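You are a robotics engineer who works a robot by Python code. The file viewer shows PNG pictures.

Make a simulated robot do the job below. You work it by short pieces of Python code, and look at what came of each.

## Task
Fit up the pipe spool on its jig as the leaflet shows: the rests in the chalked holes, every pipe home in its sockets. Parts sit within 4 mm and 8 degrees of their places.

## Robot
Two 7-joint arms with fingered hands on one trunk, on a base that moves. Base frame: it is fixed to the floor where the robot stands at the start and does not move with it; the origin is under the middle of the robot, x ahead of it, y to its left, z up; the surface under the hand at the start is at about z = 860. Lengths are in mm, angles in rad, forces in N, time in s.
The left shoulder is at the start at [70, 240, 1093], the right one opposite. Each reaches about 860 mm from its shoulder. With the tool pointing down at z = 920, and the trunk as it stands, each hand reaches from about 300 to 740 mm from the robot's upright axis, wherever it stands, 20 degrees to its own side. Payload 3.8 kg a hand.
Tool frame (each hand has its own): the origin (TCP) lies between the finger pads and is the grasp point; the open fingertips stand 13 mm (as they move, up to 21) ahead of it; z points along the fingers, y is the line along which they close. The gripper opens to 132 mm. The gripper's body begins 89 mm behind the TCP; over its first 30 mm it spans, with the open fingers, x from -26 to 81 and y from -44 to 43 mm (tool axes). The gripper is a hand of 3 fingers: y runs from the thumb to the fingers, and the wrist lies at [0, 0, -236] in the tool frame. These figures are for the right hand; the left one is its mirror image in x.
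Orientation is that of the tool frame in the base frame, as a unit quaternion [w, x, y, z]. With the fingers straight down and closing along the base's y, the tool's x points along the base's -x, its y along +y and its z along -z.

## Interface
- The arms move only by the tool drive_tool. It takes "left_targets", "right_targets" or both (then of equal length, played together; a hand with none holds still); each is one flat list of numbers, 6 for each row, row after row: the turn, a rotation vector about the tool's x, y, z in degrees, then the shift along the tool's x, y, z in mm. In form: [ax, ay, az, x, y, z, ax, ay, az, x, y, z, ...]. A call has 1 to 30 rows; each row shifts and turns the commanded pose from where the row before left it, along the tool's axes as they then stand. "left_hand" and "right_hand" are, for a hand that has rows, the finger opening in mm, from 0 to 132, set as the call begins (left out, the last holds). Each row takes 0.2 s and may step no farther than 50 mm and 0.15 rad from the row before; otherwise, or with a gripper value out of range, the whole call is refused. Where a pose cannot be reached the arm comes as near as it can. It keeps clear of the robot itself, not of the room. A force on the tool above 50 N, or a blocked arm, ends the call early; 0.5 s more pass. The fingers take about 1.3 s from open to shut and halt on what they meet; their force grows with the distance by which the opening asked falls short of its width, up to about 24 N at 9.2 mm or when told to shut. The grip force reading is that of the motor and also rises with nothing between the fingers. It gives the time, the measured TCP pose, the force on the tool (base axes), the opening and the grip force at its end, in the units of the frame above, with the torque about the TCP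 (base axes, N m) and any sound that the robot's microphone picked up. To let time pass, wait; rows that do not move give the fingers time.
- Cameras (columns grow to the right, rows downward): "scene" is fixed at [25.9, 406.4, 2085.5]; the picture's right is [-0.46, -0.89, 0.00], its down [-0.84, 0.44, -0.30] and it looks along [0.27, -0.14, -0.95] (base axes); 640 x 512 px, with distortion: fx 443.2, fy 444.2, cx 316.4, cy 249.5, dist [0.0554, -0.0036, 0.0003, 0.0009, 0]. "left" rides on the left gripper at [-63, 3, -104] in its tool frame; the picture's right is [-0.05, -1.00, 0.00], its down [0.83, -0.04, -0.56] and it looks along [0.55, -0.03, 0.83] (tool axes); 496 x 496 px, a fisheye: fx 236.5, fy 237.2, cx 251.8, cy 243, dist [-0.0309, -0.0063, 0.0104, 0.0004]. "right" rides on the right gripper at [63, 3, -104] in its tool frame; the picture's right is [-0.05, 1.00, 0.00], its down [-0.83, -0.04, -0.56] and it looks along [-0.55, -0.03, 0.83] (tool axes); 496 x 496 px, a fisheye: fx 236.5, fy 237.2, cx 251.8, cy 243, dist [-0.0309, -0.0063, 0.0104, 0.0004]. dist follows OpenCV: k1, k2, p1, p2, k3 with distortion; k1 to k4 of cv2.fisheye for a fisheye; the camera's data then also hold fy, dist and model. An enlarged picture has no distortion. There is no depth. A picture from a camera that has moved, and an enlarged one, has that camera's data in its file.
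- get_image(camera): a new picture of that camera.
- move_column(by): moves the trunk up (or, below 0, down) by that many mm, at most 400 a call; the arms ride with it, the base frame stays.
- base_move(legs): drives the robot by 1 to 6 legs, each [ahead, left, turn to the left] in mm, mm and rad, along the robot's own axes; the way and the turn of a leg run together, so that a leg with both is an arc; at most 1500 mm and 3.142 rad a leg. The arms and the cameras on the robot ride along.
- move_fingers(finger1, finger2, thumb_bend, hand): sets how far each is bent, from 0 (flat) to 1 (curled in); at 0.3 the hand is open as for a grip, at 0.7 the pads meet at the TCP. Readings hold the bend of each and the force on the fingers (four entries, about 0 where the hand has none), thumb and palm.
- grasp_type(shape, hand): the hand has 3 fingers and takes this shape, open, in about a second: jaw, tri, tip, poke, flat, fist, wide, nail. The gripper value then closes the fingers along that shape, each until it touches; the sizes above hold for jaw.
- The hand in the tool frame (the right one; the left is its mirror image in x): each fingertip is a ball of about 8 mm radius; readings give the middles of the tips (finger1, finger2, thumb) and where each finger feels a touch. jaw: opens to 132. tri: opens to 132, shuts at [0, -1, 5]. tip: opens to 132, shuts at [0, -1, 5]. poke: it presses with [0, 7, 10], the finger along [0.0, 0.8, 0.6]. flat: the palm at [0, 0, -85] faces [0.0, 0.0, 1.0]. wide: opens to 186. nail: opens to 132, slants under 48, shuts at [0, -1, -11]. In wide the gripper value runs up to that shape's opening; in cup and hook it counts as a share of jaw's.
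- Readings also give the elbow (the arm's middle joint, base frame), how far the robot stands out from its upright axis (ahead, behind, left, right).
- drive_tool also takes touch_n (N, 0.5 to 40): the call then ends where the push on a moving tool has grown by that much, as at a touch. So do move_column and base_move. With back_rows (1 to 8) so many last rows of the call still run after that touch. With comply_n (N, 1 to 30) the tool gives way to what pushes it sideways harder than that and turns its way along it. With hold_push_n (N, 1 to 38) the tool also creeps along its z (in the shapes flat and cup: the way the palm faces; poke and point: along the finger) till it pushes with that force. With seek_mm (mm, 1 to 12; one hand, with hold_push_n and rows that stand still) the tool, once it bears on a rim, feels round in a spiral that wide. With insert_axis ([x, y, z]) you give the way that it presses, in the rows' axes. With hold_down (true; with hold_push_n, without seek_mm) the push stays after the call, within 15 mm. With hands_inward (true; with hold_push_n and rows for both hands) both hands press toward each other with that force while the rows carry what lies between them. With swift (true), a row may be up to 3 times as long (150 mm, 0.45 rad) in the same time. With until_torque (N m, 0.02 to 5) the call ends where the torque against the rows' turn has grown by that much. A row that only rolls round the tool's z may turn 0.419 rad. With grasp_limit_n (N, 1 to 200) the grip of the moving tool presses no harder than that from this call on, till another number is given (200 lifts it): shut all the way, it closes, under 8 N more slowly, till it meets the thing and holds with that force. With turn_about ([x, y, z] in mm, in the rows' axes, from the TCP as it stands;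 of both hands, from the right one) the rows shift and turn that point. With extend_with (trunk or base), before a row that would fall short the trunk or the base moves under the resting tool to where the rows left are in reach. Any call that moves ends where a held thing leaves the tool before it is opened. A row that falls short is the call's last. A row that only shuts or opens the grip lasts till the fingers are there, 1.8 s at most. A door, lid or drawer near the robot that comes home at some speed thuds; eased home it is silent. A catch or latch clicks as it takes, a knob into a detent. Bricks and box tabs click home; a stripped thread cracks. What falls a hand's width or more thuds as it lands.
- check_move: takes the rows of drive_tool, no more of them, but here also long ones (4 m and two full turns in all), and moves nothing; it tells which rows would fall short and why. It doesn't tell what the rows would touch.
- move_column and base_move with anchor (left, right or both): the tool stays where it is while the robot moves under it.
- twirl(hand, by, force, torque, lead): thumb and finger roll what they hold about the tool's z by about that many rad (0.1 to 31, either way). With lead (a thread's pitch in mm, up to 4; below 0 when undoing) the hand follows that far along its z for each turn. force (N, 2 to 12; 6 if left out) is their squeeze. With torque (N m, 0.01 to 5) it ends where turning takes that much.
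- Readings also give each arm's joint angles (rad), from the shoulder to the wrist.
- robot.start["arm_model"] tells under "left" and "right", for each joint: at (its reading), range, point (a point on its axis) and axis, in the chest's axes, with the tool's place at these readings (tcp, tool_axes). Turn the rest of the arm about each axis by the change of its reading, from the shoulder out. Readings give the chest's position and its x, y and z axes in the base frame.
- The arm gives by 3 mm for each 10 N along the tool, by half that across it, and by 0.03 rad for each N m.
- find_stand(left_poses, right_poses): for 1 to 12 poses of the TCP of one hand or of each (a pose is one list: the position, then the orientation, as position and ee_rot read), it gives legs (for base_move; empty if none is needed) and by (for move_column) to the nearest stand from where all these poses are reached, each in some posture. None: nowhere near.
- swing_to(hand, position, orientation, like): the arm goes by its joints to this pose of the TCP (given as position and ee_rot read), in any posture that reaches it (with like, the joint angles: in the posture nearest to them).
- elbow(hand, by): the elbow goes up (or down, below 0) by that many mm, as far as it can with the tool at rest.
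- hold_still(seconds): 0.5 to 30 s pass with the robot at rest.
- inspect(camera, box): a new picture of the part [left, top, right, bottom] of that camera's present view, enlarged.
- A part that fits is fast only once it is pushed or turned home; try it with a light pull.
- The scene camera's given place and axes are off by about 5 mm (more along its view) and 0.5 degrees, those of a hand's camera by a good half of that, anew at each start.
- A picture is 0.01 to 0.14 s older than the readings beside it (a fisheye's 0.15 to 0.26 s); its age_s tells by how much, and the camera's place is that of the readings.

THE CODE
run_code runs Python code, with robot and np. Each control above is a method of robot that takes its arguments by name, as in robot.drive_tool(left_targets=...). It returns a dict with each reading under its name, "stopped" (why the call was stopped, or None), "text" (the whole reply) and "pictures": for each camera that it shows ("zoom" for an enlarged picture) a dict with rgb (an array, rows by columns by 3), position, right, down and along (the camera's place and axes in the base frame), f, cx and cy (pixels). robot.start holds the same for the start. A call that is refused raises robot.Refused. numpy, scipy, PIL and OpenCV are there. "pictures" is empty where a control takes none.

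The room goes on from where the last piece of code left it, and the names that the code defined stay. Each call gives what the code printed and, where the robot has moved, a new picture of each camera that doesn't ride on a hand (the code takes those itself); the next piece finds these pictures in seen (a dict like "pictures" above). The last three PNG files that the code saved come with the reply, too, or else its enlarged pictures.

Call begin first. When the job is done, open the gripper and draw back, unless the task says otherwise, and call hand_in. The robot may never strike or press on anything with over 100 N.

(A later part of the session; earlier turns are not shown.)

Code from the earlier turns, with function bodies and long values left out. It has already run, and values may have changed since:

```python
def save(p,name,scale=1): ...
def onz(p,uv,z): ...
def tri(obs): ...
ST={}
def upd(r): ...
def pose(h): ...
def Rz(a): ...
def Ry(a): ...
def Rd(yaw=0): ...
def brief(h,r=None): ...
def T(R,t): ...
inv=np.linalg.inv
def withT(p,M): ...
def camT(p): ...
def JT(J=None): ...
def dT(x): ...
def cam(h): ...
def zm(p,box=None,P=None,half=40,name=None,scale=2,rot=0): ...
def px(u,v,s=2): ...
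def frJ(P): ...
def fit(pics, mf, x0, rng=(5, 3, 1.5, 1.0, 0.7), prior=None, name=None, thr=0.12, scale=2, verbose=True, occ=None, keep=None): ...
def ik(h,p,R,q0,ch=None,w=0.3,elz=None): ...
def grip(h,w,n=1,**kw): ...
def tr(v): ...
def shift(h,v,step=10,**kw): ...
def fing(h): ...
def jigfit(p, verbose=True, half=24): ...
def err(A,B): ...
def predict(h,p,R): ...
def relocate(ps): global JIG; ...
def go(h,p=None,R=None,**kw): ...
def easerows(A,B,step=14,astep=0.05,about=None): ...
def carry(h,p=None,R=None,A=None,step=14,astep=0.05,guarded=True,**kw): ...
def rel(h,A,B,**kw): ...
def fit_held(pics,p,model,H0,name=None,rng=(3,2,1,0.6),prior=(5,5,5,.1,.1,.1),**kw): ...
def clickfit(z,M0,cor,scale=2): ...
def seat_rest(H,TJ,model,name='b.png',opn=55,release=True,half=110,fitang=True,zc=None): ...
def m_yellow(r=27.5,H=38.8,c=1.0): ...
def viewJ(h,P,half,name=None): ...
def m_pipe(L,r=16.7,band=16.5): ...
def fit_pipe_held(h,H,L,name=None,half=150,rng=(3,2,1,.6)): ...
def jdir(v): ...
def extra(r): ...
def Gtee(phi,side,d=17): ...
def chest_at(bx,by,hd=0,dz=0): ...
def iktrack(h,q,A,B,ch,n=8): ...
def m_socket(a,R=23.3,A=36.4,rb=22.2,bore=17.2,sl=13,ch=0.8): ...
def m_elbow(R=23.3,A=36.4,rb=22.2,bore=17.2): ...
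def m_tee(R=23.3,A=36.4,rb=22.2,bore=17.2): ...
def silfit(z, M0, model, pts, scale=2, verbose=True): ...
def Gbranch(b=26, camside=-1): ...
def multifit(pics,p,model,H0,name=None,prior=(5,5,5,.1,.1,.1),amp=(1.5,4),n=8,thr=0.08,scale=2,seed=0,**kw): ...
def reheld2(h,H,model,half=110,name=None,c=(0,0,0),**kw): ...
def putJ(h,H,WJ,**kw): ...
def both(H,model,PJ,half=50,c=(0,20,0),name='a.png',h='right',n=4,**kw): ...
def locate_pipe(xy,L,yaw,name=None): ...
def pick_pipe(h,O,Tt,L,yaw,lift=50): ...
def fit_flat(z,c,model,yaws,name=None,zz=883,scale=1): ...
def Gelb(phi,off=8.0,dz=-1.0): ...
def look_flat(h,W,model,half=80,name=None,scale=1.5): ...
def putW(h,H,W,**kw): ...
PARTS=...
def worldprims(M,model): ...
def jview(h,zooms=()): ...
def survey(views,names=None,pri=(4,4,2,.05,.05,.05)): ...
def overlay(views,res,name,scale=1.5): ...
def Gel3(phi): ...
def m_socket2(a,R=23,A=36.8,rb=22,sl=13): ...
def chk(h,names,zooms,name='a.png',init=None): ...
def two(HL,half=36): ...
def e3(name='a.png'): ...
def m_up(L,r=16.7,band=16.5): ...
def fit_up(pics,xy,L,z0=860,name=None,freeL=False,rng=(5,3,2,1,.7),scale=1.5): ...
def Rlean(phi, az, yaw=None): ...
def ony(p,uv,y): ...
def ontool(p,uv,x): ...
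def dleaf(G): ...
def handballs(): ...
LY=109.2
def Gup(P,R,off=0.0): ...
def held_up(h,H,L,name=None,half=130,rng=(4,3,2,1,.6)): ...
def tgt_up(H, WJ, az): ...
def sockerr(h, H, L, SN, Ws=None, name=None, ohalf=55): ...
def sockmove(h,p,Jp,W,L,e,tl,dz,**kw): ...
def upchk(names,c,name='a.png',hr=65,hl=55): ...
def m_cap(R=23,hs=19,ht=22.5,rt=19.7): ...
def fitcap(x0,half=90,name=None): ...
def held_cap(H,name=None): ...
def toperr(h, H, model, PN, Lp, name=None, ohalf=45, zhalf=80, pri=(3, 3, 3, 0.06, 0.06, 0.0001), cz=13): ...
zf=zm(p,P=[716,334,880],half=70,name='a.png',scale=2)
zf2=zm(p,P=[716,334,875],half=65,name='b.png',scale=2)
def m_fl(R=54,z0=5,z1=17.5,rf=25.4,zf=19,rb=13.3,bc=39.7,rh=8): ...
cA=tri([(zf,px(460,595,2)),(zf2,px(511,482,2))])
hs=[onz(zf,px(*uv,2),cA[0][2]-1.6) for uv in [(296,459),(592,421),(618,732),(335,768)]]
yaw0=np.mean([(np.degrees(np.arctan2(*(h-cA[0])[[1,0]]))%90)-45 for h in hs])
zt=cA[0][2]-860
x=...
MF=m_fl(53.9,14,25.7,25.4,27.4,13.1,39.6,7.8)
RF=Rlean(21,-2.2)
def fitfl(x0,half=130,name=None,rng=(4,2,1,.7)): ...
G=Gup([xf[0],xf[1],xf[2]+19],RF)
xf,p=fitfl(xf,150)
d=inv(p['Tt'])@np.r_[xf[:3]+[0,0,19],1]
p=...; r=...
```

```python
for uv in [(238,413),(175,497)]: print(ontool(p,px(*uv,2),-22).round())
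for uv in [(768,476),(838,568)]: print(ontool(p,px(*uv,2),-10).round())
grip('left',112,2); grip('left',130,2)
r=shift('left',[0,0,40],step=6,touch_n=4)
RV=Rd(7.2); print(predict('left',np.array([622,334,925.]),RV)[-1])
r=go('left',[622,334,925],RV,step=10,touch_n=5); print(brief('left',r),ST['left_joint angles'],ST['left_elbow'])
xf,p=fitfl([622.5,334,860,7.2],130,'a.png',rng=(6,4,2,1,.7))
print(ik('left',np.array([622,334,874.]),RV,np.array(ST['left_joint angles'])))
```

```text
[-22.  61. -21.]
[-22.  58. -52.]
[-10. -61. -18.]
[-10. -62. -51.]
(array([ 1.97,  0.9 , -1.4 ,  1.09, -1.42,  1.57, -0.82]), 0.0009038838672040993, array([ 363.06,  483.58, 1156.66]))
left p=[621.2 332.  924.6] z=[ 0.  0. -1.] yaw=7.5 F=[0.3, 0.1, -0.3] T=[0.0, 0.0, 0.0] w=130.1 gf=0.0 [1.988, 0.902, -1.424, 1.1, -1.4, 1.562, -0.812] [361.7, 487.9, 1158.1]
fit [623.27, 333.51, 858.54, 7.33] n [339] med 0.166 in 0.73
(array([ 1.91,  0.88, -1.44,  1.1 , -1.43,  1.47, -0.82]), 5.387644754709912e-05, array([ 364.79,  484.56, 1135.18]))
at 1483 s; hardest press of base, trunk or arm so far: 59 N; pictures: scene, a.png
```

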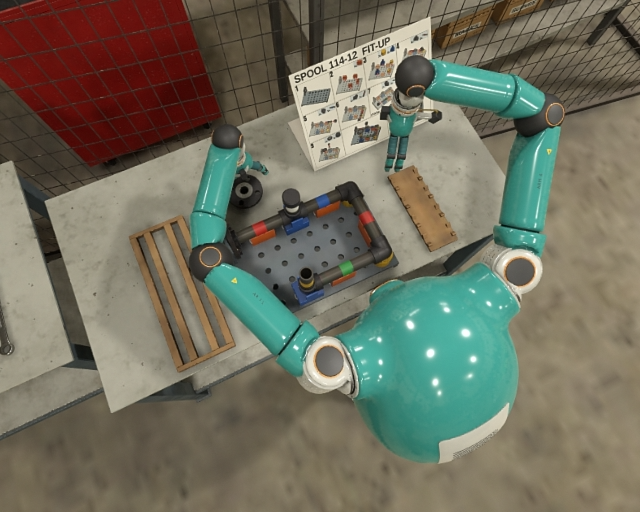

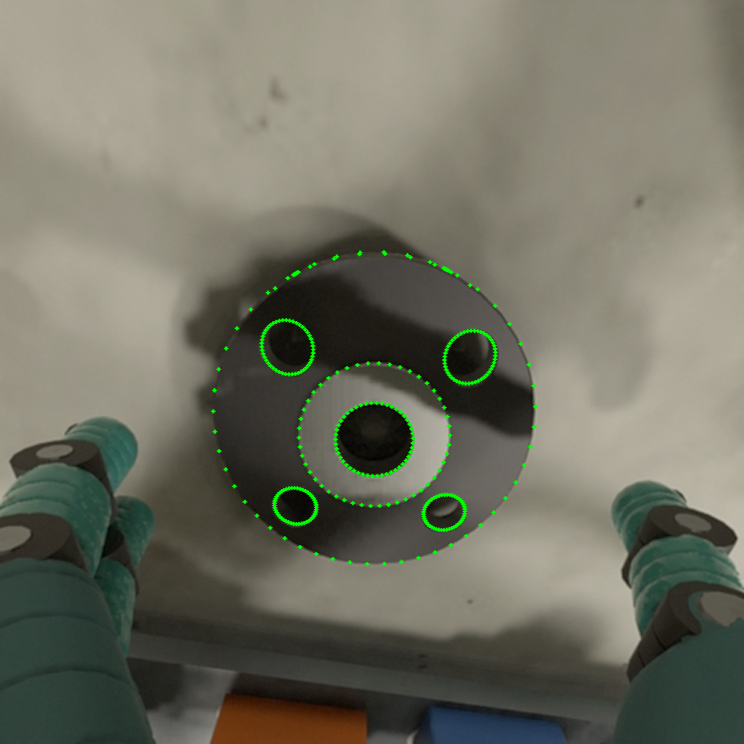

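```python
HT=11.0; RV=Rd(xf[3])
grip('left',124,2)
r=rel('left',p['Tt'],tr([0,0,10])@Gup(xf[:3]+[0,0,HT],RV),step=6,touch_n=3)
xf,p=fitfl(xf,150)
r=rel('left',p['Tt'],Gup(xf[:3]+[0,0,HT],RV),step=2,touch_n=2); print(brief('left',r),ST['left_elbow'])
xf,p=fitfl(xf,150); d=inv(p['Tt'])@np.r_[xf[:3]+[0,0,HT],1]; print(d)
if abs(d[0])>0.7 or abs(d[1])>1.2 or abs(d[2]-4.5)>1.2:
    r=rel('left',p['Tt'],Gup(xf[:3]+[0,0,HT],RV),step=1,touch_n=2); xf,p=fitfl(xf,150); d=inv(p['Tt'])@np.r_[xf[:3]+[0,0,HT],1]; print(d)
Hf=inv(p['Tt'])@T(Rz(xf[3]),xf[:3])
grip('left',111,2); print(fing('left')); grip('left',100,3); print(fing('left')); grip('left',93.5,3); print(fing('left'),ST['left_mean force'])
r=carry('left',pose('left')[0]+[0,0,8],step=1.5); print(brief('left',r))
def held_fl(H,name=None,rng=(4,2,1,.6)):
    p=cam('left'); z=zm(p,P=(p['Tt']@H@[0,0,25,1])[:3],half=150)
    Hn=fit_held([z],p,MF,H,name=name,prior=(3,3,3,.08,.08,.05),rng=rng,scale=1.5,thr=0.05)
    W=p['Tt']@Hn; print(' axis',np.degrees(W[:2,2]).round(2),'foot',W[:3,3],'F',ST['left_mean force'],'T',ST['left_wrist_torque']); return Hn,p
Hf,p=held_fl(Hf,'a.png'); print(fing('left'))
```

```text
fit [623.45, 333.56, 859.7, 7.12] n [331] med 0.147 in 0.81
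left p=[623.1 332.6 875.3] z=[ 0.  0. -1.] yaw=7.5 F=[0.1, 0.2, -1.3] T=[-0.01, -0.03, -0.03] w=122.5 gf=0.0 [365.1, 484.4, 1135.9]
fit [623.22, 334.51, 859.71, 7.23] n [336] med 0.139 in 0.82
[-0.38  1.52  4.46  1.  ]
fit [622.98, 333.79, 859.47, 7.22] n [333] med 0.13 in 0.82
[ 0.79 -0.07  4.53  1.  ]
w=110.0 gf=0.1 ff=[0.0, 0.1, 0.1, 0.1, 0.1, 0.0] tips=[[-12.8, 64.2, 4.9], [12.4, 63.8, 5.7], [0.4, -65.0, 4.6]]
w=102.4 gf=7.2 ff=[4.1, 3.8, 0.0, 0.1, 8.4, 0.0] tips=[[-12.2, 58.0, 5.6], [12.1, 58.0, 6.9], [-1.0, -59.6, 4.7]]
w=98.7 gf=15.8 ff=[9.6, 9.6, 0.0, 0.0, 19.4, 0.1] tips=[[-11.5, 56.8, 4.8], [12.1, 58.0, 6.9], [0.1, -59.0, 4.2]] [0.15, -0.68, 0.08]
left p=[624.4 334.4 880.1] z=[-0. -0. -1.] yaw=7.1 F=[-0.5, 0.6, -8.4] T=[0.0, 0.01, 0.0] w=99.4 gf=15.0
held delta [ 0.09  0.38 -0.22] [ 0.62 -0.31  0.35] q (338, 0.128, 0.83)
 axis [-0.05 -0.41] foot [623.51 334.37 864.75] F [-0.01, 0.16, -7.64] T [-0.01, 0.04, 0.02]
w=99.4 gf=14.4 ff=[7.9, 7.9, 0.0, 0.0, 15.3, 0.0] tips=[[-11.6, 58.3, 4.7], [12.4, 58.2, 5.1], [0.1, -59.0, 4.2]]
at 1497 s; hardest press of base, trunk or arm so far: 59 N; pictures: scene, a.png
```

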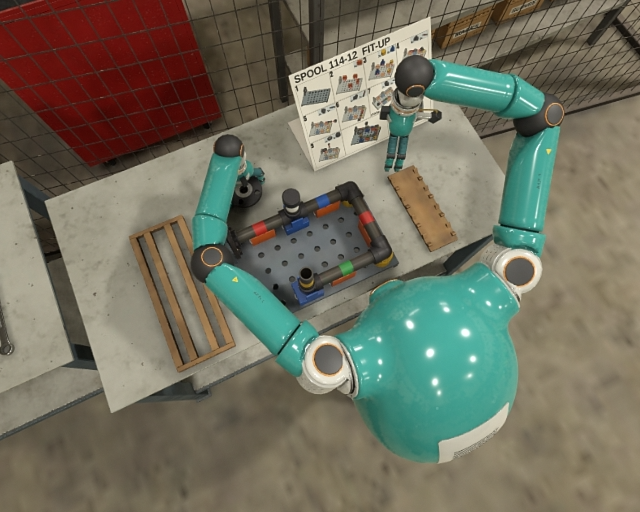

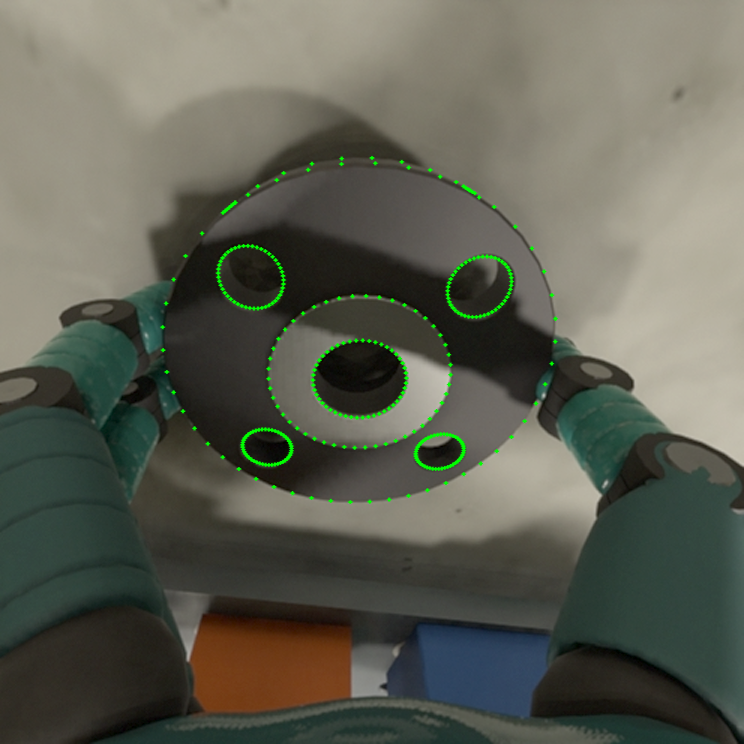

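```python
grip('left',90.4,3); print(fing('left'))
Hf,p=held_fl(Hf); Hf0=Hf.copy(); zz=pose('left')[0][2]
for pt in ([625,440],[622,335],[625,250],[622,335]):
    r=carry('left',pt+[zz],step=12); Hf,p=held_fl(Hf); print(fing('left'),ST['left_elbow'])
print(err(Hf,Hf0)); save(p,'l.png',1)
PF=frJ([-200,-75,195+15+20])
for b,dz in [((-12,135),0),((-52,135),0),((-52,135),60)]:
    q=np.array(ST['left_joint angles'])
    for P_ in ([560,340,1000],[505,345,1125],[400,330,1125],PF):
        q,e,el=ik('left',np.array(P_,float),Rd(-2.3),q,ch=chest_at(*b,0,dz)); print(b,dz,np.round(P_),q.round(2),round(e,1),el.round())
print(ST['trunk travel left (down, up)'])
```

```text
w=99.1 gf=22.7 ff=[11.1, 11.3, 0.0, 0.1, 22.0, 0.1] tips=[[-11.6, 58.3, 4.7], [12.4, 58.2, 5.1], [0.1, -59.0, 4.2]]
held delta [-0.    0.38  0.02] [0.21 0.05 0.01] q (336, 0.123, 0.86)
 axis [ 0.03 -0.61] foot [623.45 334.74 864.58] F [0.11, -0.16, -8.09] T [0.02, 0.01, -0.01]
held delta [-0.03  0.16 -0.12] [ 0.27  0.02 -0.23] q (342, 0.16, 0.77)
 axis [ 0.12 -0.84] foot [622.82 441.1  865.81] F [0.28, 0.02, -8.12] T [0.0, 0.0, -0.03]
w=99.1 gf=22.0 ff=[11.2, 11.2, 0.0, 0.0, 22.0, 0.0] tips=[[-11.6, 58.3, 4.7], [12.4, 58.2, 5.1], [0.1, -59.0, 4.2]] [340.6, 534.1, 1141.0]
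held delta [ 0.05 -0.09  0.1 ] [-0.18 -0.04  0.17] q (347, 0.111, 0.84)
 axis [ 0.08 -0.69] foot [622.84 335.11 864.97] F [0.09, 0.32, -8.15] T [0.06, 0.01, -0.01]
w=99.1 gf=22.4 ff=[11.1, 11.2, 0.0, 0.0, 22.1, 0.0] tips=[[-11.6, 58.3, 4.7], [12.4, 58.2, 5.1], [0.1, -59.0, 4.2]] [363.5, 484.4, 1139.5]
held delta [-0.06 -0.1  -0.1 ] [-0.02  0.02  0.13] q (333, 0.124, 0.81)
 axis [ 0.07 -0.69] foot [622.81 251.34 866.24] F [-0.33, 0.11, -7.99] T [-0.02, 0.01, -0.01]
w=99.1 gf=22.4 ff=[11.2, 11.3, 0.0, 0.1, 22.1, 0.0] tips=[[-11.6, 58.3, 4.7], [12.4, 58.2, 5.1], [0.1, -59.0, 4.2]] [384.1, 428.3, 1133.5]
held delta [0.09 0.1  0.08] [ 0.05 -0.06 -0.1 ] q (342, 0.121, 0.86)
 axis [-0.   -0.74] foot [621.61 335.83 862.8 ] F [0.11, -0.11, -7.99] T [0.01, 0.01, 0.01]
w=99.1 gf=22.2 ff=[11.2, 11.4, 0.1, 0.0, 22.1, 0.1] tips=[[-11.6, 58.3, 4.7], [12.4, 58.2, 5.1], [0.1, -59.0, 4.2]] [364.8, 486.7, 1138.8]
(array([-0.04,  0.07,  0.04]), array([-0.12, -0.06,  0.03]))
(-12, 135) 0 [ 560  340 1000] [ 2.08  1.09 -1.37  1.41 -1.33  1.67 -0.82] 0.0 [ 332.  530. 1199.]
(-12, 135) 0 [ 505  345 1125] [ 2.29  1.17 -1.3   1.45 -1.19  1.91 -0.75] 0.0 [ 304.  538. 1253.]
(-12, 135) 0 [ 400  330 1125] [ 2.34  1.34 -1.25  1.88 -1.01  1.86 -0.45] 0.0 [ 264.  577. 1262.]
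(-12, 135) 0 [ 266.  305. 1122.] [ 2.49  1.43 -1.17  2.27 -0.74  1.75 -0.1 ] 0.0 [ 229.  592. 1284.]
(-52, 135) 0 [ 560  340 1000] [ 2.09  0.98 -1.39  1.18 -1.35  1.69 -0.95] 0.0 [ 310.  499. 1195.]
(-52, 135) 0 [ 505  345 1125] [ 2.29  1.07 -1.33  1.24 -1.25  1.91 -0.87] 0.0 [ 281.  511. 1252.]
(-52, 135) 0 [ 400  330 1125] [ 2.33  1.27 -1.28  1.73 -1.08  1.87 -0.55] 0.0 [ 240.  562. 1260.]
(-52, 135) 0 [ 266.  305. 1122.] [ 2.45  1.39 -1.22  2.16 -0.83  1.77 -0.19] 0.0 [ 201.  586. 1279.]
(-52, 135) 60 [ 560  340 1000] [ 2.    0.99 -1.41  1.24 -1.39  1.58 -0.92] 0.0 [ 312.  507. 1229.]
(-52, 135) 60 [ 505  345 1125] [ 2.19  1.12 -1.34  1.39 -1.27  1.79 -0.82] 0.0 [ 282.  530. 1287.]
(-52, 135) 60 [ 400  330 1125] [ 2.22  1.31 -1.3   1.86 -1.14  1.75 -0.52] 0.0 [ 241.  575. 1297.]
(-52, 135) 60 [ 266.  305. 1122.] [ 2.33  1.42 -1.23  2.3  -0.94  1.65 -0.16] 0.0 [ 208.  595. 1317.]
[-403.0, 79.0]
at 1511 s; hardest press of base, trunk or arm so far: 59 N; pictures: scene, l.png
```

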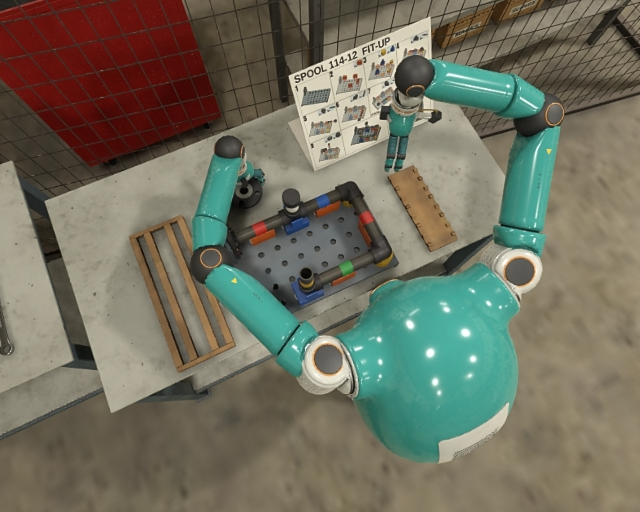

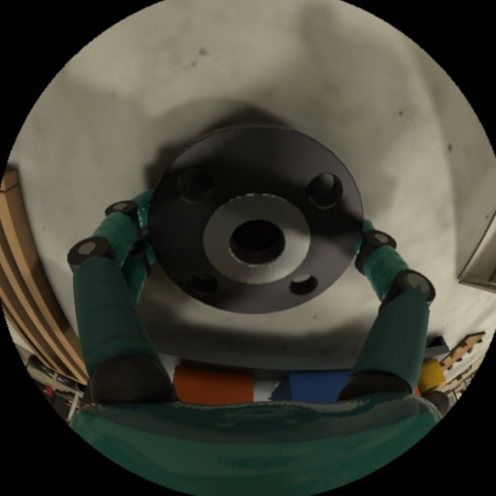

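```python
r=carry('left',[628,338,885],step=4)
r=upd(robot.base_move(legs=[[-35,0,0]])); print(r['stopped'],ST['robot x, y, heading'],pose('right')[0],pose('left')[0])
ps=[cam('right')]
RR=Rlean(45,112); print(predict('right',np.array([345,150,1065.]),RR)[-1])
r=go('right',[370,70,1110],Rlean(20,90),hand=125,step=20,touch_n=10); ps.append(cam('right'))
r=go('right',[342,150,1065],RR,step=15,touch_n=6); print(brief('right',r),ST['right_joint angles'],ST['right_elbow']); ps.append(cam('right'))
relocate(ps); save(ps[-1],'r.png',1.5)
vr=jview('right',[([-200,-75,150],60)]); res=survey([vr[1]],['yel'],pri=(3,3,.5,.02,.02,.02)); overlay([vr[1]],res,'a.png'); print(res['yel']@[0,0,LY/2,1])
Hf,p=held_fl(Hf); print(fing('left'))
```

```text
None [-49.0, 134.7, -0.002] [ 412.2  -18.6 1139.1] [593.5 337.9 885.7]
(array([ 1.84,  1.06, -0.95,  1.9 ,  2.24, -1.22, -2.25]), 0.00027014477603553623, array([ 302.62, -271.44, 1146.01]))
right p=[ 342.2  148.7 1066.5] z=[-0.27  0.66 -0.71] yaw=111.9 F=[0.0, -0.5, -0.1] T=[0.03, -0.02, -0.01] w=123.8 gf=0.1 [1.827, 1.058, -0.941, 1.915, 2.229, -1.213, -2.241] [301.4, -274.0, 1147.7]
yaws [-1.99 -2.14 -2.13] sd [0.58 0.71 0.63] JIG [467.28 372.37 893.01  -2.09  50.  ]
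jig n 13 res 0.08 d at tcp [ 0.41 -0.72  1.5 ]
yel [-1.82  3.95  0.67] [ 0.33  0.39 -0.  ] (198, 0.127, 0.85)
[-201.44  -71.37  195.27    1.  ]
held delta [-0.25 -0.14  0.05] [-0.25  0.42  0.12] q (342, 0.106, 0.84)
 axis [ 0.39 -0.4 ] foot [590.48 338.06 869.72] F [-0.22, 0.12, -7.83] T [0.0, -0.01, -0.01]
w=98.3 gf=20.6 ff=[11.1, 11.1, 0.1, 0.0, 21.9, 0.0] tips=[[-11.6, 58.3, 4.7], [12.4, 58.2, 5.1], [0.1, -59.0, 4.2]]
at 1525 s; hardest press of base, trunk or arm so far: 59 N; pictures: scene, r.png, a.png
```

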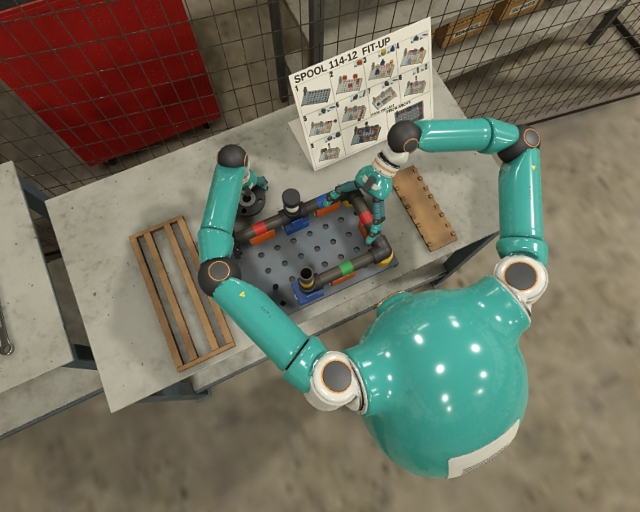

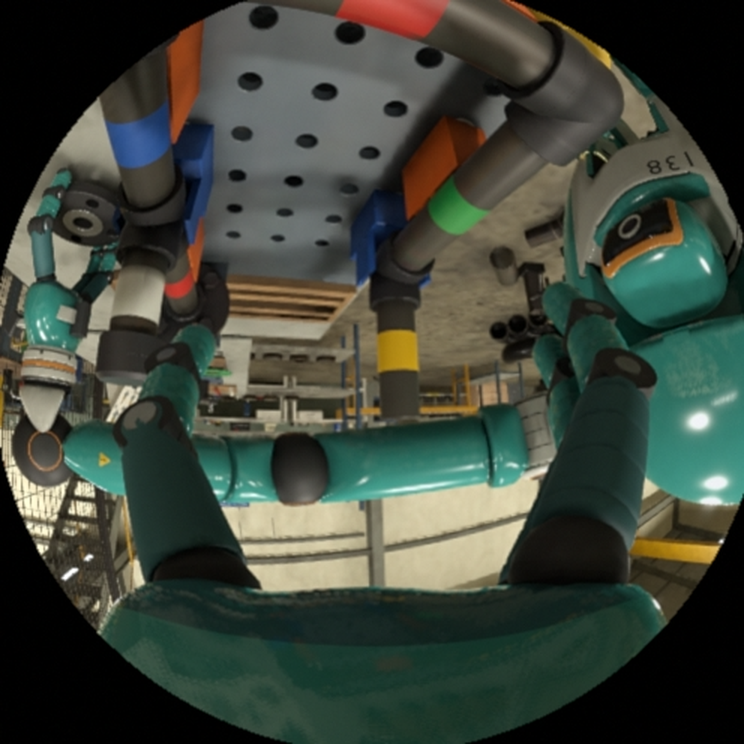

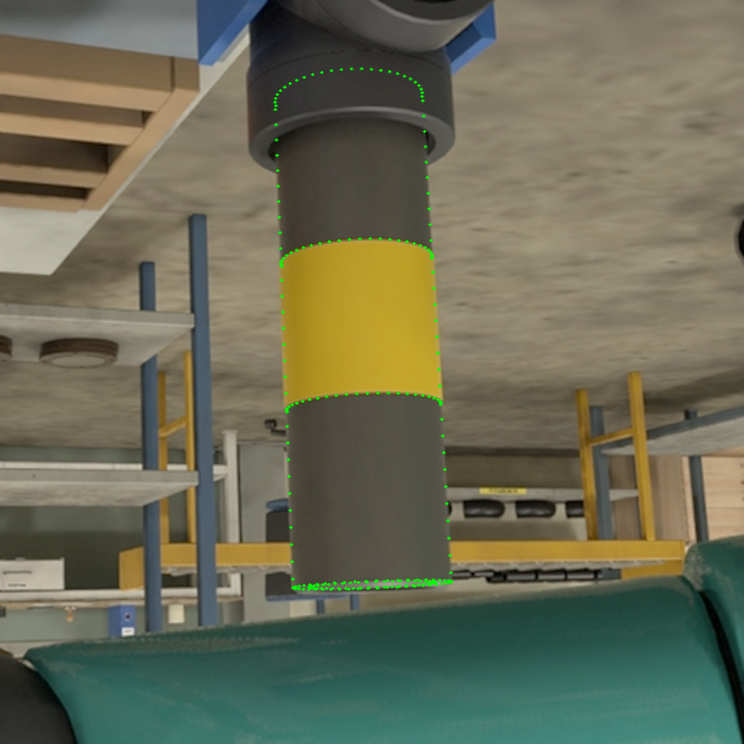

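```python
ZY=85.4+LY
TF=T(np.eye(3),[-200,-74.6,ZY])
Rf=(JT()@TF@inv(Hf))[:3,:3]
r=carry('left',[572,342,1000],step=12)
r=carry('left',[510,345,1122],Rf,step=12); print(brief('left',r),ST['left_joint angles'],ST['left_elbow'])
r=putJ('left',Hf,tr([0,0,19])@TF,step=12); print(brief('left',r),ST['left_joint angles'],ST['left_elbow'])
Hf,p=held_fl(Hf,'a.png'); Jp=jigfit(p); W=inv(Jp)@p['Tt']@Hf; print(err(W,TF),fing('left'))
pr=cam('right'); Jr=jigfit(pr); zr=zm(pr,P=(Jr@[-200,-75,205,1])[:3],half=55,name='b.png')
```

```text
left p=[ 509.2  345.  1122.6] z=[ 0.01 -0.01 -1.  ] yaw=-2.3 F=[-0.6, -0.2, -8.1] T=[0.0, 0.02, 0.01] w=98.3 gf=21.1 [2.246, 1.084, -1.335, 1.269, -1.244, 1.869, -0.869] [280.3, 517.9, 1256.1]
left p=[ 266.6  304.6 1122.4] z=[ 0.   -0.01 -1.  ] yaw=-2.2 F=[0.4, 0.9, -7.5] T=[0.0, 0.03, -0.03] w=98.3 gf=21.3 [2.44, 1.414, -1.264, 2.194, -0.841, 1.724, -0.209] [195.0, 593.3, 1291.3]
held delta [0.14 0.17 0.07] [ 0.35 -0.24 -0.19] q (315, 0.102, 0.89)
 axis [-0.11 -0.38] foot [ 265.99  305.19 1106.77] F [-0.41, -0.18, -7.92] T [-0.02, -0.01, -0.01]
jig n 12 res 0.07 d at tcp [0.77 0.55 0.88]
(array([ 2.06,  0.67, 20.04]), array([ 0.34, -0.06, -0.11])) w=98.3 gf=20.5 ff=[10.9, 11.0, 0.0, 0.0, 21.4, 0.1] tips=[[-11.6, 58.3, 4.7], [12.4, 58.2, 5.1], [0.1, -59.0, 4.2]]
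jig n 11 res 0.08 d at tcp [-0.52 -0.67  1.9 ]
at 1539 s; hardest press of base, trunk or arm so far: 59 N; pictures: scene, a.png, b.png
```

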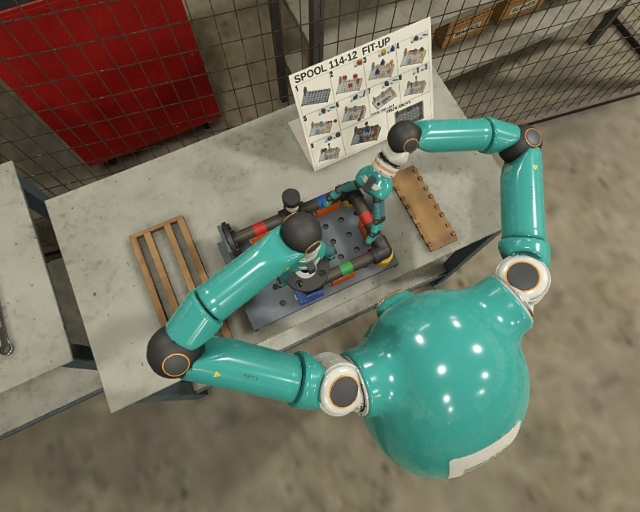

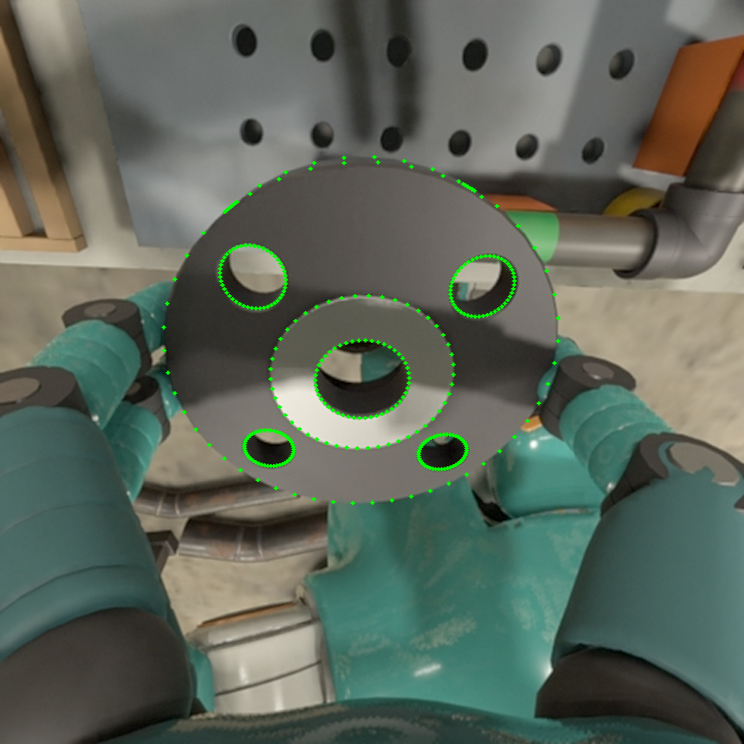

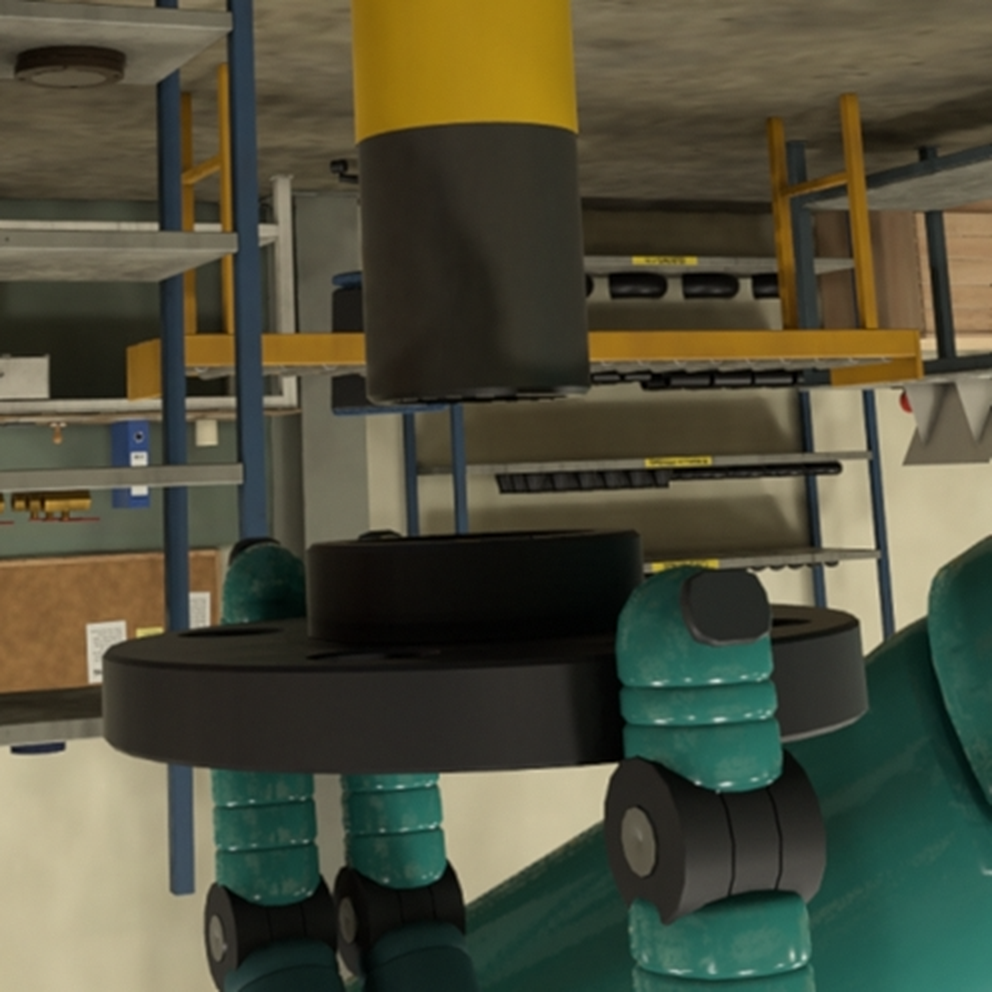

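```python
MF2=MF+[('cyl',[0,0,0],[0,0,14],25,{'n':8})]
def flerr(H,name='b.png'):
    H,p=held_fl(H,rng=(2,1,.6)); Jp=jigfit(p,verbose=False); W=inv(Jp)@p['Tt']@H
    pr=cam('right'); Jr=jigfit(pr,verbose=False); zr=zm(pr,P=(Jr@[-200,-75,190,1])[:3],half=55); v=[withT(zr,inv(Jr)@camT(zr))]
    Wp0,mp=PARTS['yel']
    x=fit(v,lambda x:(W@dT(x),MF2),np.zeros(6),rng=(4,3,2,1,.6),prior=(2,2,2,.01,.01,1e-4),verbose=False,thr=0.05); Wh=W@dT(x)
    x=fit(v,lambda x:(Wp0@dT(x),mp),np.zeros(6),rng=(3,2,1,.6),prior=(2,2,.5,.015,.015,1e-4),verbose=False,thr=0.06,occ=worldprims(Wh,MF2)); Wk=Wp0@dT(x)
    m=(Wk@[0,0,LY/2,1])[:3]; d=m-v[0]['position']; d[2]=0; d/=np.linalg.norm(d); n=np.array([d[1],-d[0],0])
    print(' left cam',*err(W,TF),'| right: lateral',round(n@(Wh[:3,3]-m),2),'left lateral',round(n@(W[:3,3]-TF[:3,3]),2),'pipe top lateral',round(n@(m-TF[:3,3]),2),'gap',round(Wh[2,3]-m[2],1),'tilts',np.degrees([n@Wh[:3,2],n@Wk[:3,2]]).round(2))
    PARTS['_p']=(Wh,MF2); overlay(v,{'_p':Wh,'yel':Wk},name,scale=2); PARTS.pop('_p')
    e=n*(n@(Wh[:3,3]-m))+d*(d@(W[:3,3]-TF[:3,3]))
    return H,p,Jp,W,e
r=rel('left',p['Tt'],Jp@tr([0,0,4.5])@TF@inv(Hf),step=2.5,touch_n=4); print(brief('left',r))
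Hf,p,Jp,W,e=flerr(Hf); print(e)
```

```text
left p=[ 263.9  303.5 1105.7] z=[ 0.   -0.01 -1.  ] yaw=-2.2 F=[0.5, -0.3, -8.0] T=[0.01, -0.01, -0.02] w=98.3 gf=20.8
held delta [ 0.05 -0.    0.02] [ 0.   -0.13 -0.05] q (316, 0.108, 0.91)
 axis [-0.23 -0.35] foot [ 263.33  305.16 1090.05] F [-0.27, -0.31, -7.45] T [-0.01, 0.01, -0.02]
 left cam [-0.76  0.28  3.75] [ 0.25 -0.17 -0.17] | right: lateral -2.52 left lateral -0.56 pipe top lateral 0.45 gap 4.5 tilts [-0.25  0.22]
[-2.52 -0.56  0.  ]
at 1541 s; hardest press of base, trunk or arm so far: 59 N; pictures: scene, b.png
```

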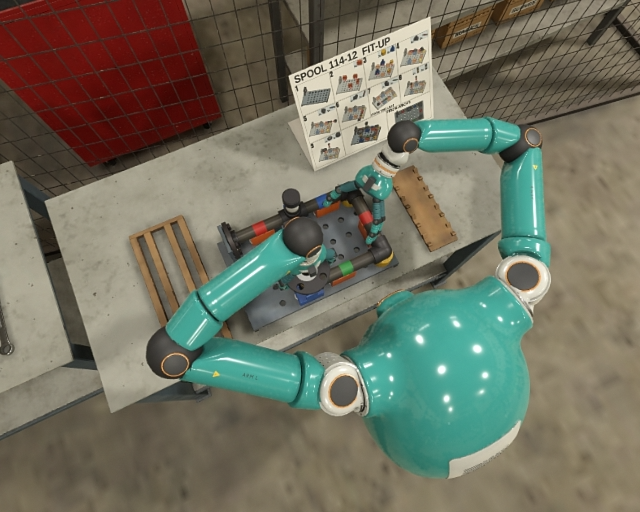

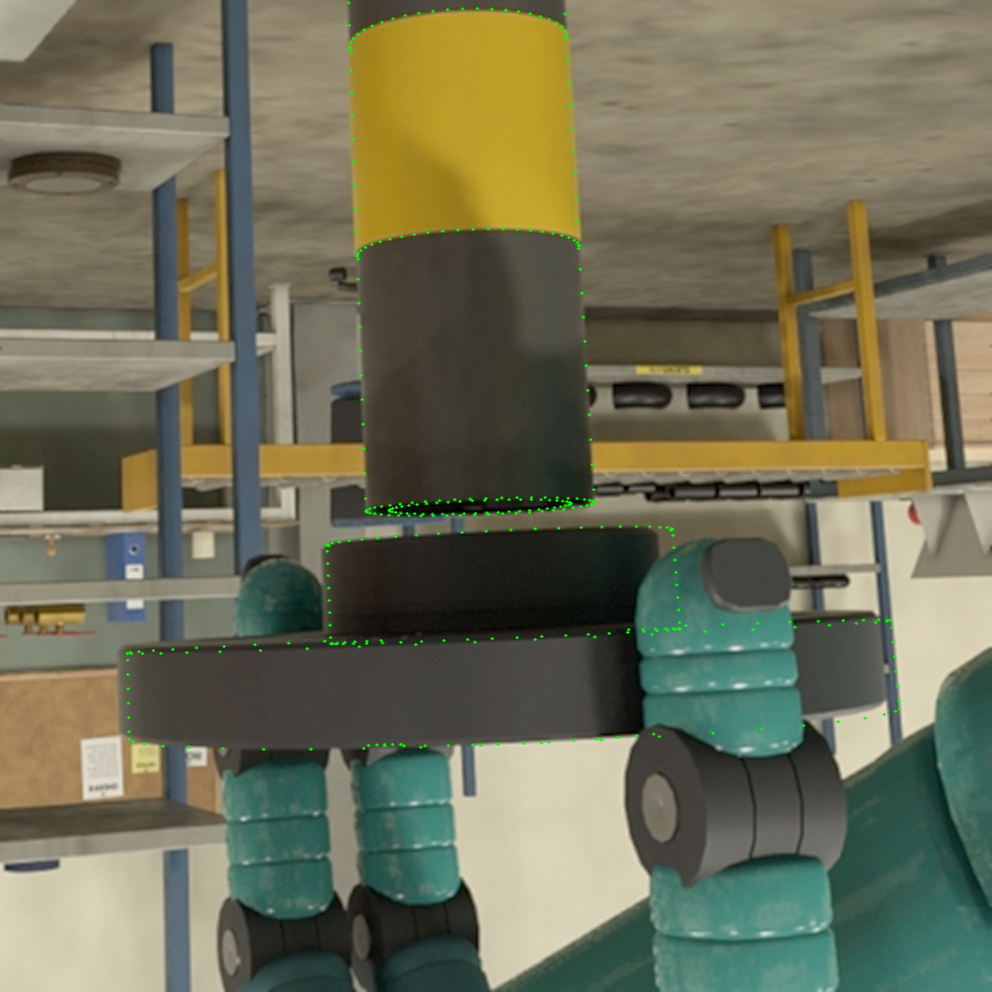

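```python
r=shift('left',jdir([1.1,-0.1,-0.8]),step=0.7,touch_n=3)
Hf,p=held_fl(Hf,rng=(2,1,.6)); Jp=jigfit(p,verbose=False); W=inv(Jp)@p['Tt']@Hf; print(err(W,TF))
if np.abs(W[:2,3]-TF[:2,3]-[0.4,0]).max()<1.2:
    z0=pose('left')[0][2]
    r=shift('left',[0,0,-21],step=1.0,touch_n=5); print(brief('left',r), pose('left')[0][2]-z0)
Hf,p,Jp,W,e=flerr(Hf)
```

```text
held delta [0.01 0.01 0.01] [ 0.02 -0.01 -0.01] q (318, 0.101, 0.89)
 axis [-0.26 -0.33] foot [ 264.6   304.8  1090.03] F [0.19, 0.18, -8.18] T [-0.01, -0.01, 0.0]
(array([-0.13,  0.55,  3.7 ]), array([ 0.28, -0.16, -0.17]))
left p=[ 265.   304.3 1090. ] z=[-0.   -0.01 -1.  ] yaw=-2.2 F=[0.4, 0.5, -6.1] T=[0.0, -0.04, 0.02] w=98.4 gf=20.7 STOP: stopped in row 19 (left hand): the force on the tool changed by as much as was asked; the commanded pose now lies on the row's line, as far along as the tool got -15.799999999999955
held delta [-0.12  0.05  0.12] [0.01 0.34 0.01] q (324, 0.104, 0.91)
 axis [ 0.1 -0.3] foot [ 264.48  304.96 1074.12] F [-0.09, 0.31, -6.56] T [-0.03, 0.02, 0.01]
 left cam [  0.17   0.07 -12.47] [ 0.23  0.15 -0.16] | right: lateral -0.75 left lateral 0.19 pipe top lateral 0.35 gap -12.2 tilts [-0.11 -0.01]
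at 1548 s; hardest press of base, trunk or arm so far: 59 N; pictures: scene, b.png
```

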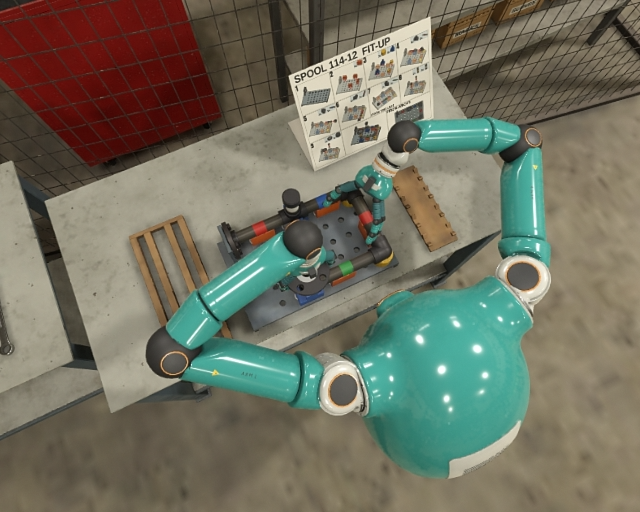

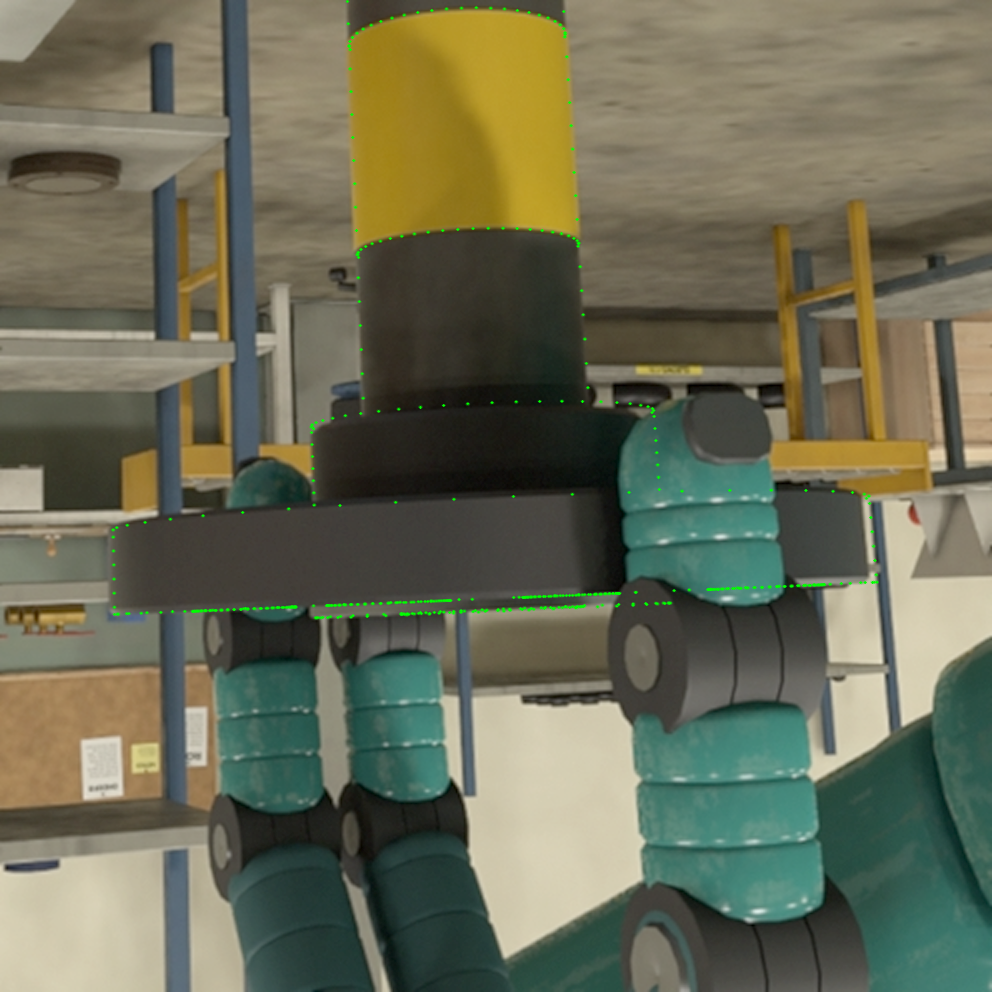

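```python
for k in range(5):
    F=ST['left_mean force']
    if F[2]>0.0: break
    r=shift('left',[0,0,-float(np.clip(-F[2]*0.3+0.4,0.5,1.6))],step=0.8); upd(robot.hold_still(seconds=0.6)); print(pose('left')[0],ST['left_mean force'],ST['left_wrist_torque'])
Hf,p,Jp,W,e=flerr(Hf,'a.png')
if ST['left_mean force'][2]>-1.5:
    for w in (95,99,103,107,111):
        grip('left',w,3); print(w,fing('left'),ST['left_mean force'])
    Hf,p,Jp,W,e=flerr(Hf,'b.png')
```

```text
[ 264.2  302.7 1089.9] [0.22, 0.69, -4.05] [-0.02, -0.02, -0.03]
[ 264.3  302.8 1089.6] [0.3, 0.46, -0.44] [-0.04, 0.0, 0.02]
[ 266.   302.9 1088.8] [-0.61, 1.03, 0.05] [-0.04, 0.03, 0.06]
held delta [-0.15  0.09  0.35] [ 0.04  0.37 -0.  ] q (322, 0.103, 0.9)
 axis [ 0.5  -0.33] foot [ 264.58  303.46 1074.1 ] F [-0.67, 0.68, 0.04] T [-0.05, 0.0, -0.01]
 left cam [  0.68  -0.71 -12.65] [ 0.25  0.54 -0.15] | right: lateral -0.29 left lateral 0.31 pipe top lateral 0.65 gap -12.3 tilts [0.21 0.23]
95 w=99.9 gf=12.2 ff=[6.1, 6.6, 0.1, 0.0, 11.6, 0.1] tips=[[-11.6, 58.3, 4.7], [11.8, 58.8, 5.9], [0.1, -59.0, 4.2]] [-0.02, 0.57, -6.04]
99 w=101.7 gf=7.3 ff=[3.9, 4.1, 0.1, 0.1, 7.1, 0.0] tips=[[-12.0, 58.9, 5.3], [11.7, 59.2, 4.4], [0.1, -59.0, 4.2]] [-0.16, 0.74, -1.69]
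103 w=103.3 gf=0.0 ff=[0.7, 0.8, 0.1, 0.0, 0.8, 0.1] tips=[[-12.7, 59.7, 4.8], [11.3, 61.0, 4.9], [-0.9, -60.0, 4.0]] [-0.26, 0.42, -0.49]
107 w=105.5 gf=0.0 ff=[0.2, 0.2, 0.1, 0.0, 0.0, 0.0] tips=[[-12.3, 61.1, 4.8], [12.6, 61.9, 4.6], [0.5, -62.2, 4.4]] [-0.05, 0.56, -0.51]
111 w=109.4 gf=0.0 ff=[0.0, 0.0, 0.1, 0.0, 0.0, 0.1] tips=[[-12.3, 63.3, 5.0], [11.5, 63.5, 4.6], [-0.2, -65.1, 4.1]] [0.18, -0.11, -0.01]
held delta [-0.15  0.73 -0.26] [-0.67 -0.22 -0.01] q (322, 0.104, 0.91)
 axis [0.24 0.25] foot [ 264.25  304.36 1074.02] F [-0.28, -0.15, 0.51] T [0.01, -0.02, -0.02]
 left cam [  0.24   0.03 -12.72] [-0.32  0.27 -0.15] | right: lateral -0.68 left lateral 0.23 pipe top lateral 0.38 gap -11.7 tilts [0.13 0.18]
at 1559 s; hardest press of base, trunk or arm so far: 59 N; pictures: scene, a.png, b.png
```

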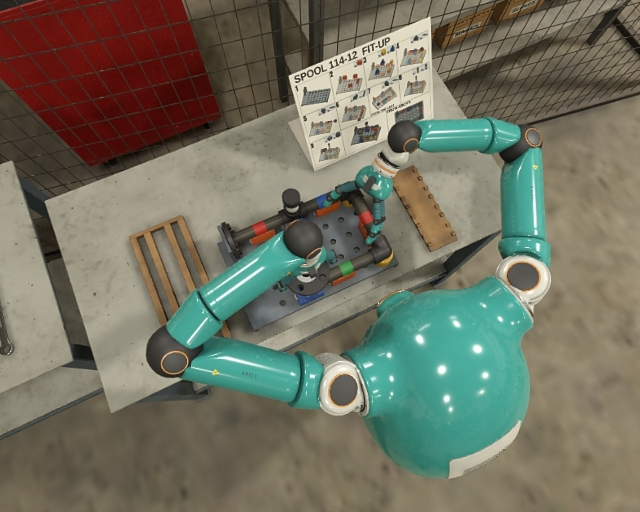

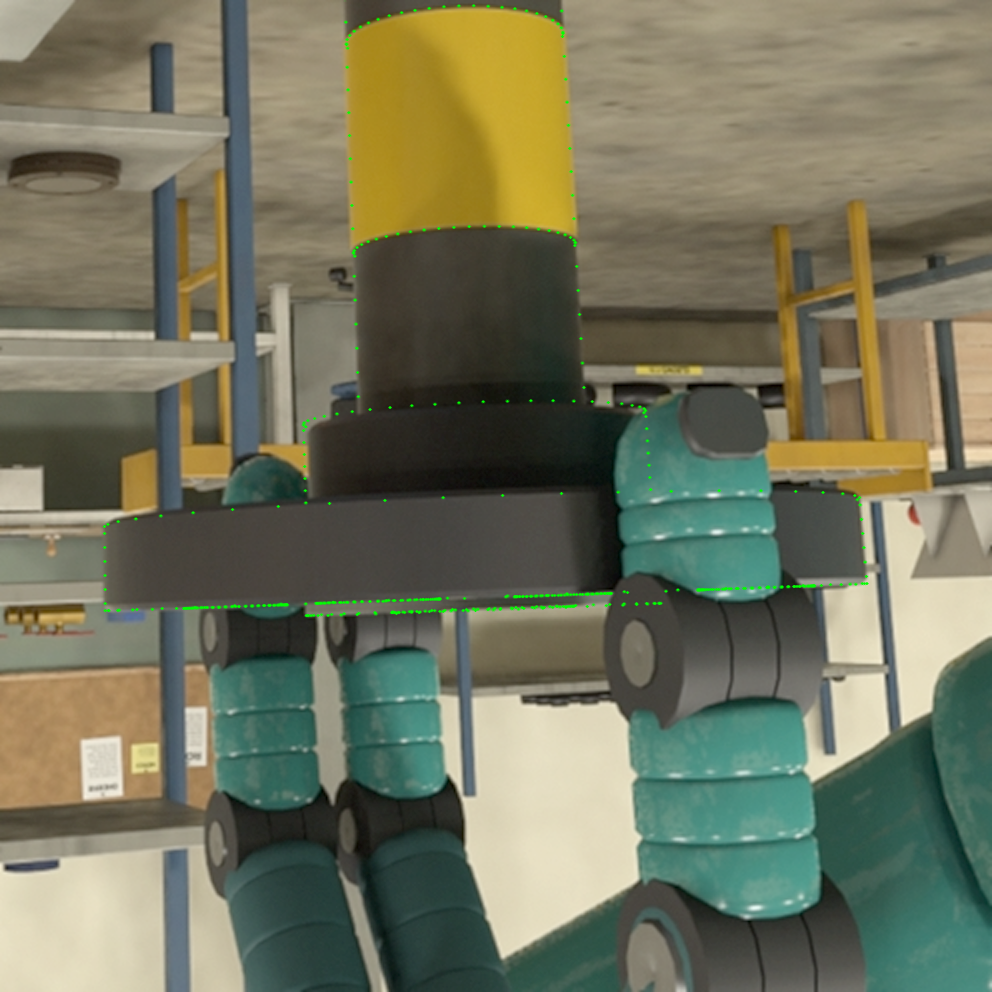

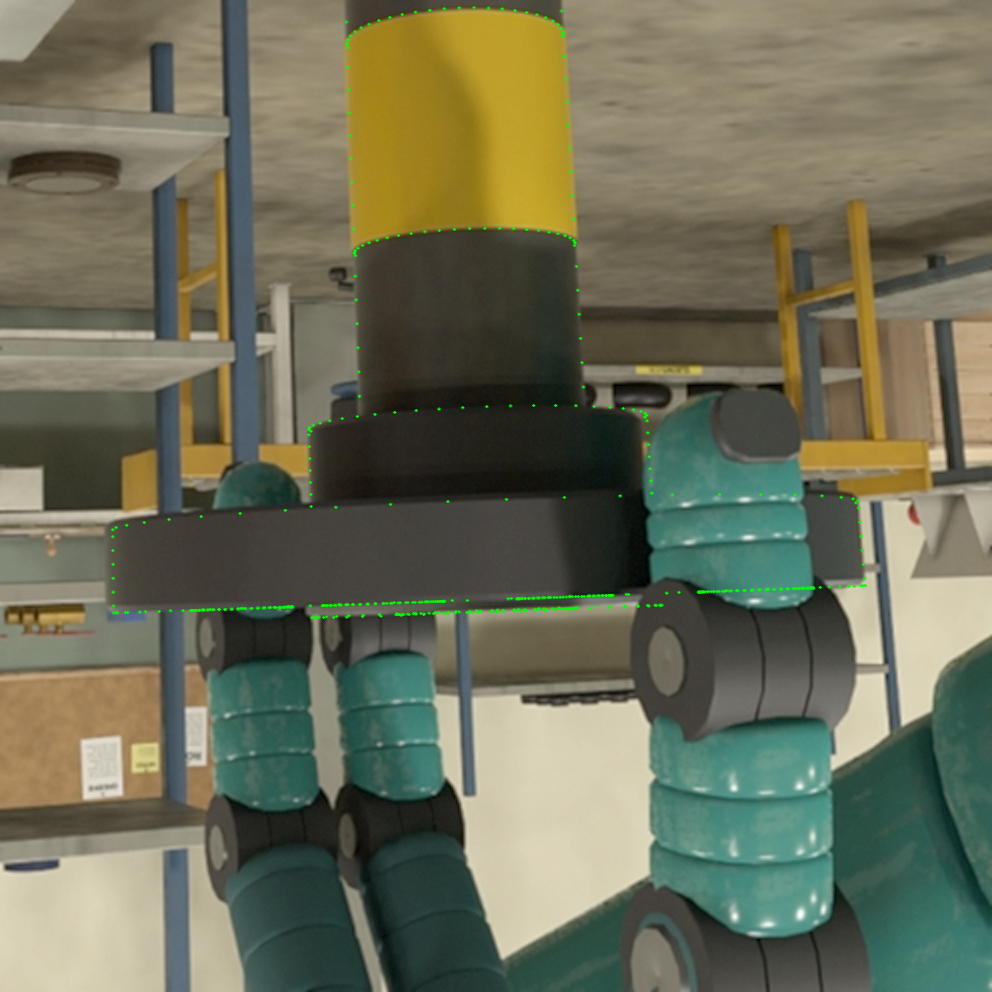

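```python
grip('left',132,3)
r=shift('left',[0,0,45],step=5,touch_n=3); print(brief('left',r),ST['left_joint angles'])
upd(robot.hold_still(seconds=8))
PARTS['fl']=(tr([-200,-75,ZY-12.4]),MF2)
vl=jview('left',[([-200,-75,208],110)]); vr=jview('right',[([-200,-75,150],70)])
res=survey([vl[1]],['fl'],pri=(3,3,1,.04,.04,.04)); res2=survey([vr[1]],['fl','yel','elb3'],pri=(2,2,1,.04,.04,.01))
overlay([vl[1]],res,'a.png'); overlay([vr[1]],res2,'b.png')
```

```text
left p=[ 264.9  303.8 1130.9] z=[-0.   -0.01 -1.  ] yaw=-2.2 F=[-0.1, -0.4, 0.5] T=[-0.01, 0.0, 0.03] w=131.4 gf=0.1 [2.429, 1.403, -1.222, 2.176, -0.827, 1.752, -0.197]
jig n 12 res 0.07 d at tcp [0.99 0.54 1.45]
jig n 9 res 0.07 d at tcp [-0.64 -0.89  1.41]
fl [ 0.06  0.13 -0.27] [-0.07  0.24 -0.26] (326, 0.103, 0.87)
fl [-0.46  1.73  0.77] [ 0.31 -0.61 -0.02] (326, 0.134, 0.77)
yel [-1.96  4.56  0.35] [0.47 0.29 0.  ] (104, 0.088, 0.86)
elb3 [-1.25  2.93 -0.26] [ 0.95  0.2  -0.85] (128, 0.123, 0.85)
at 1572 s; hardest press of base, trunk or arm so far: 59 N; pictures: scene, a.png, b.png
```

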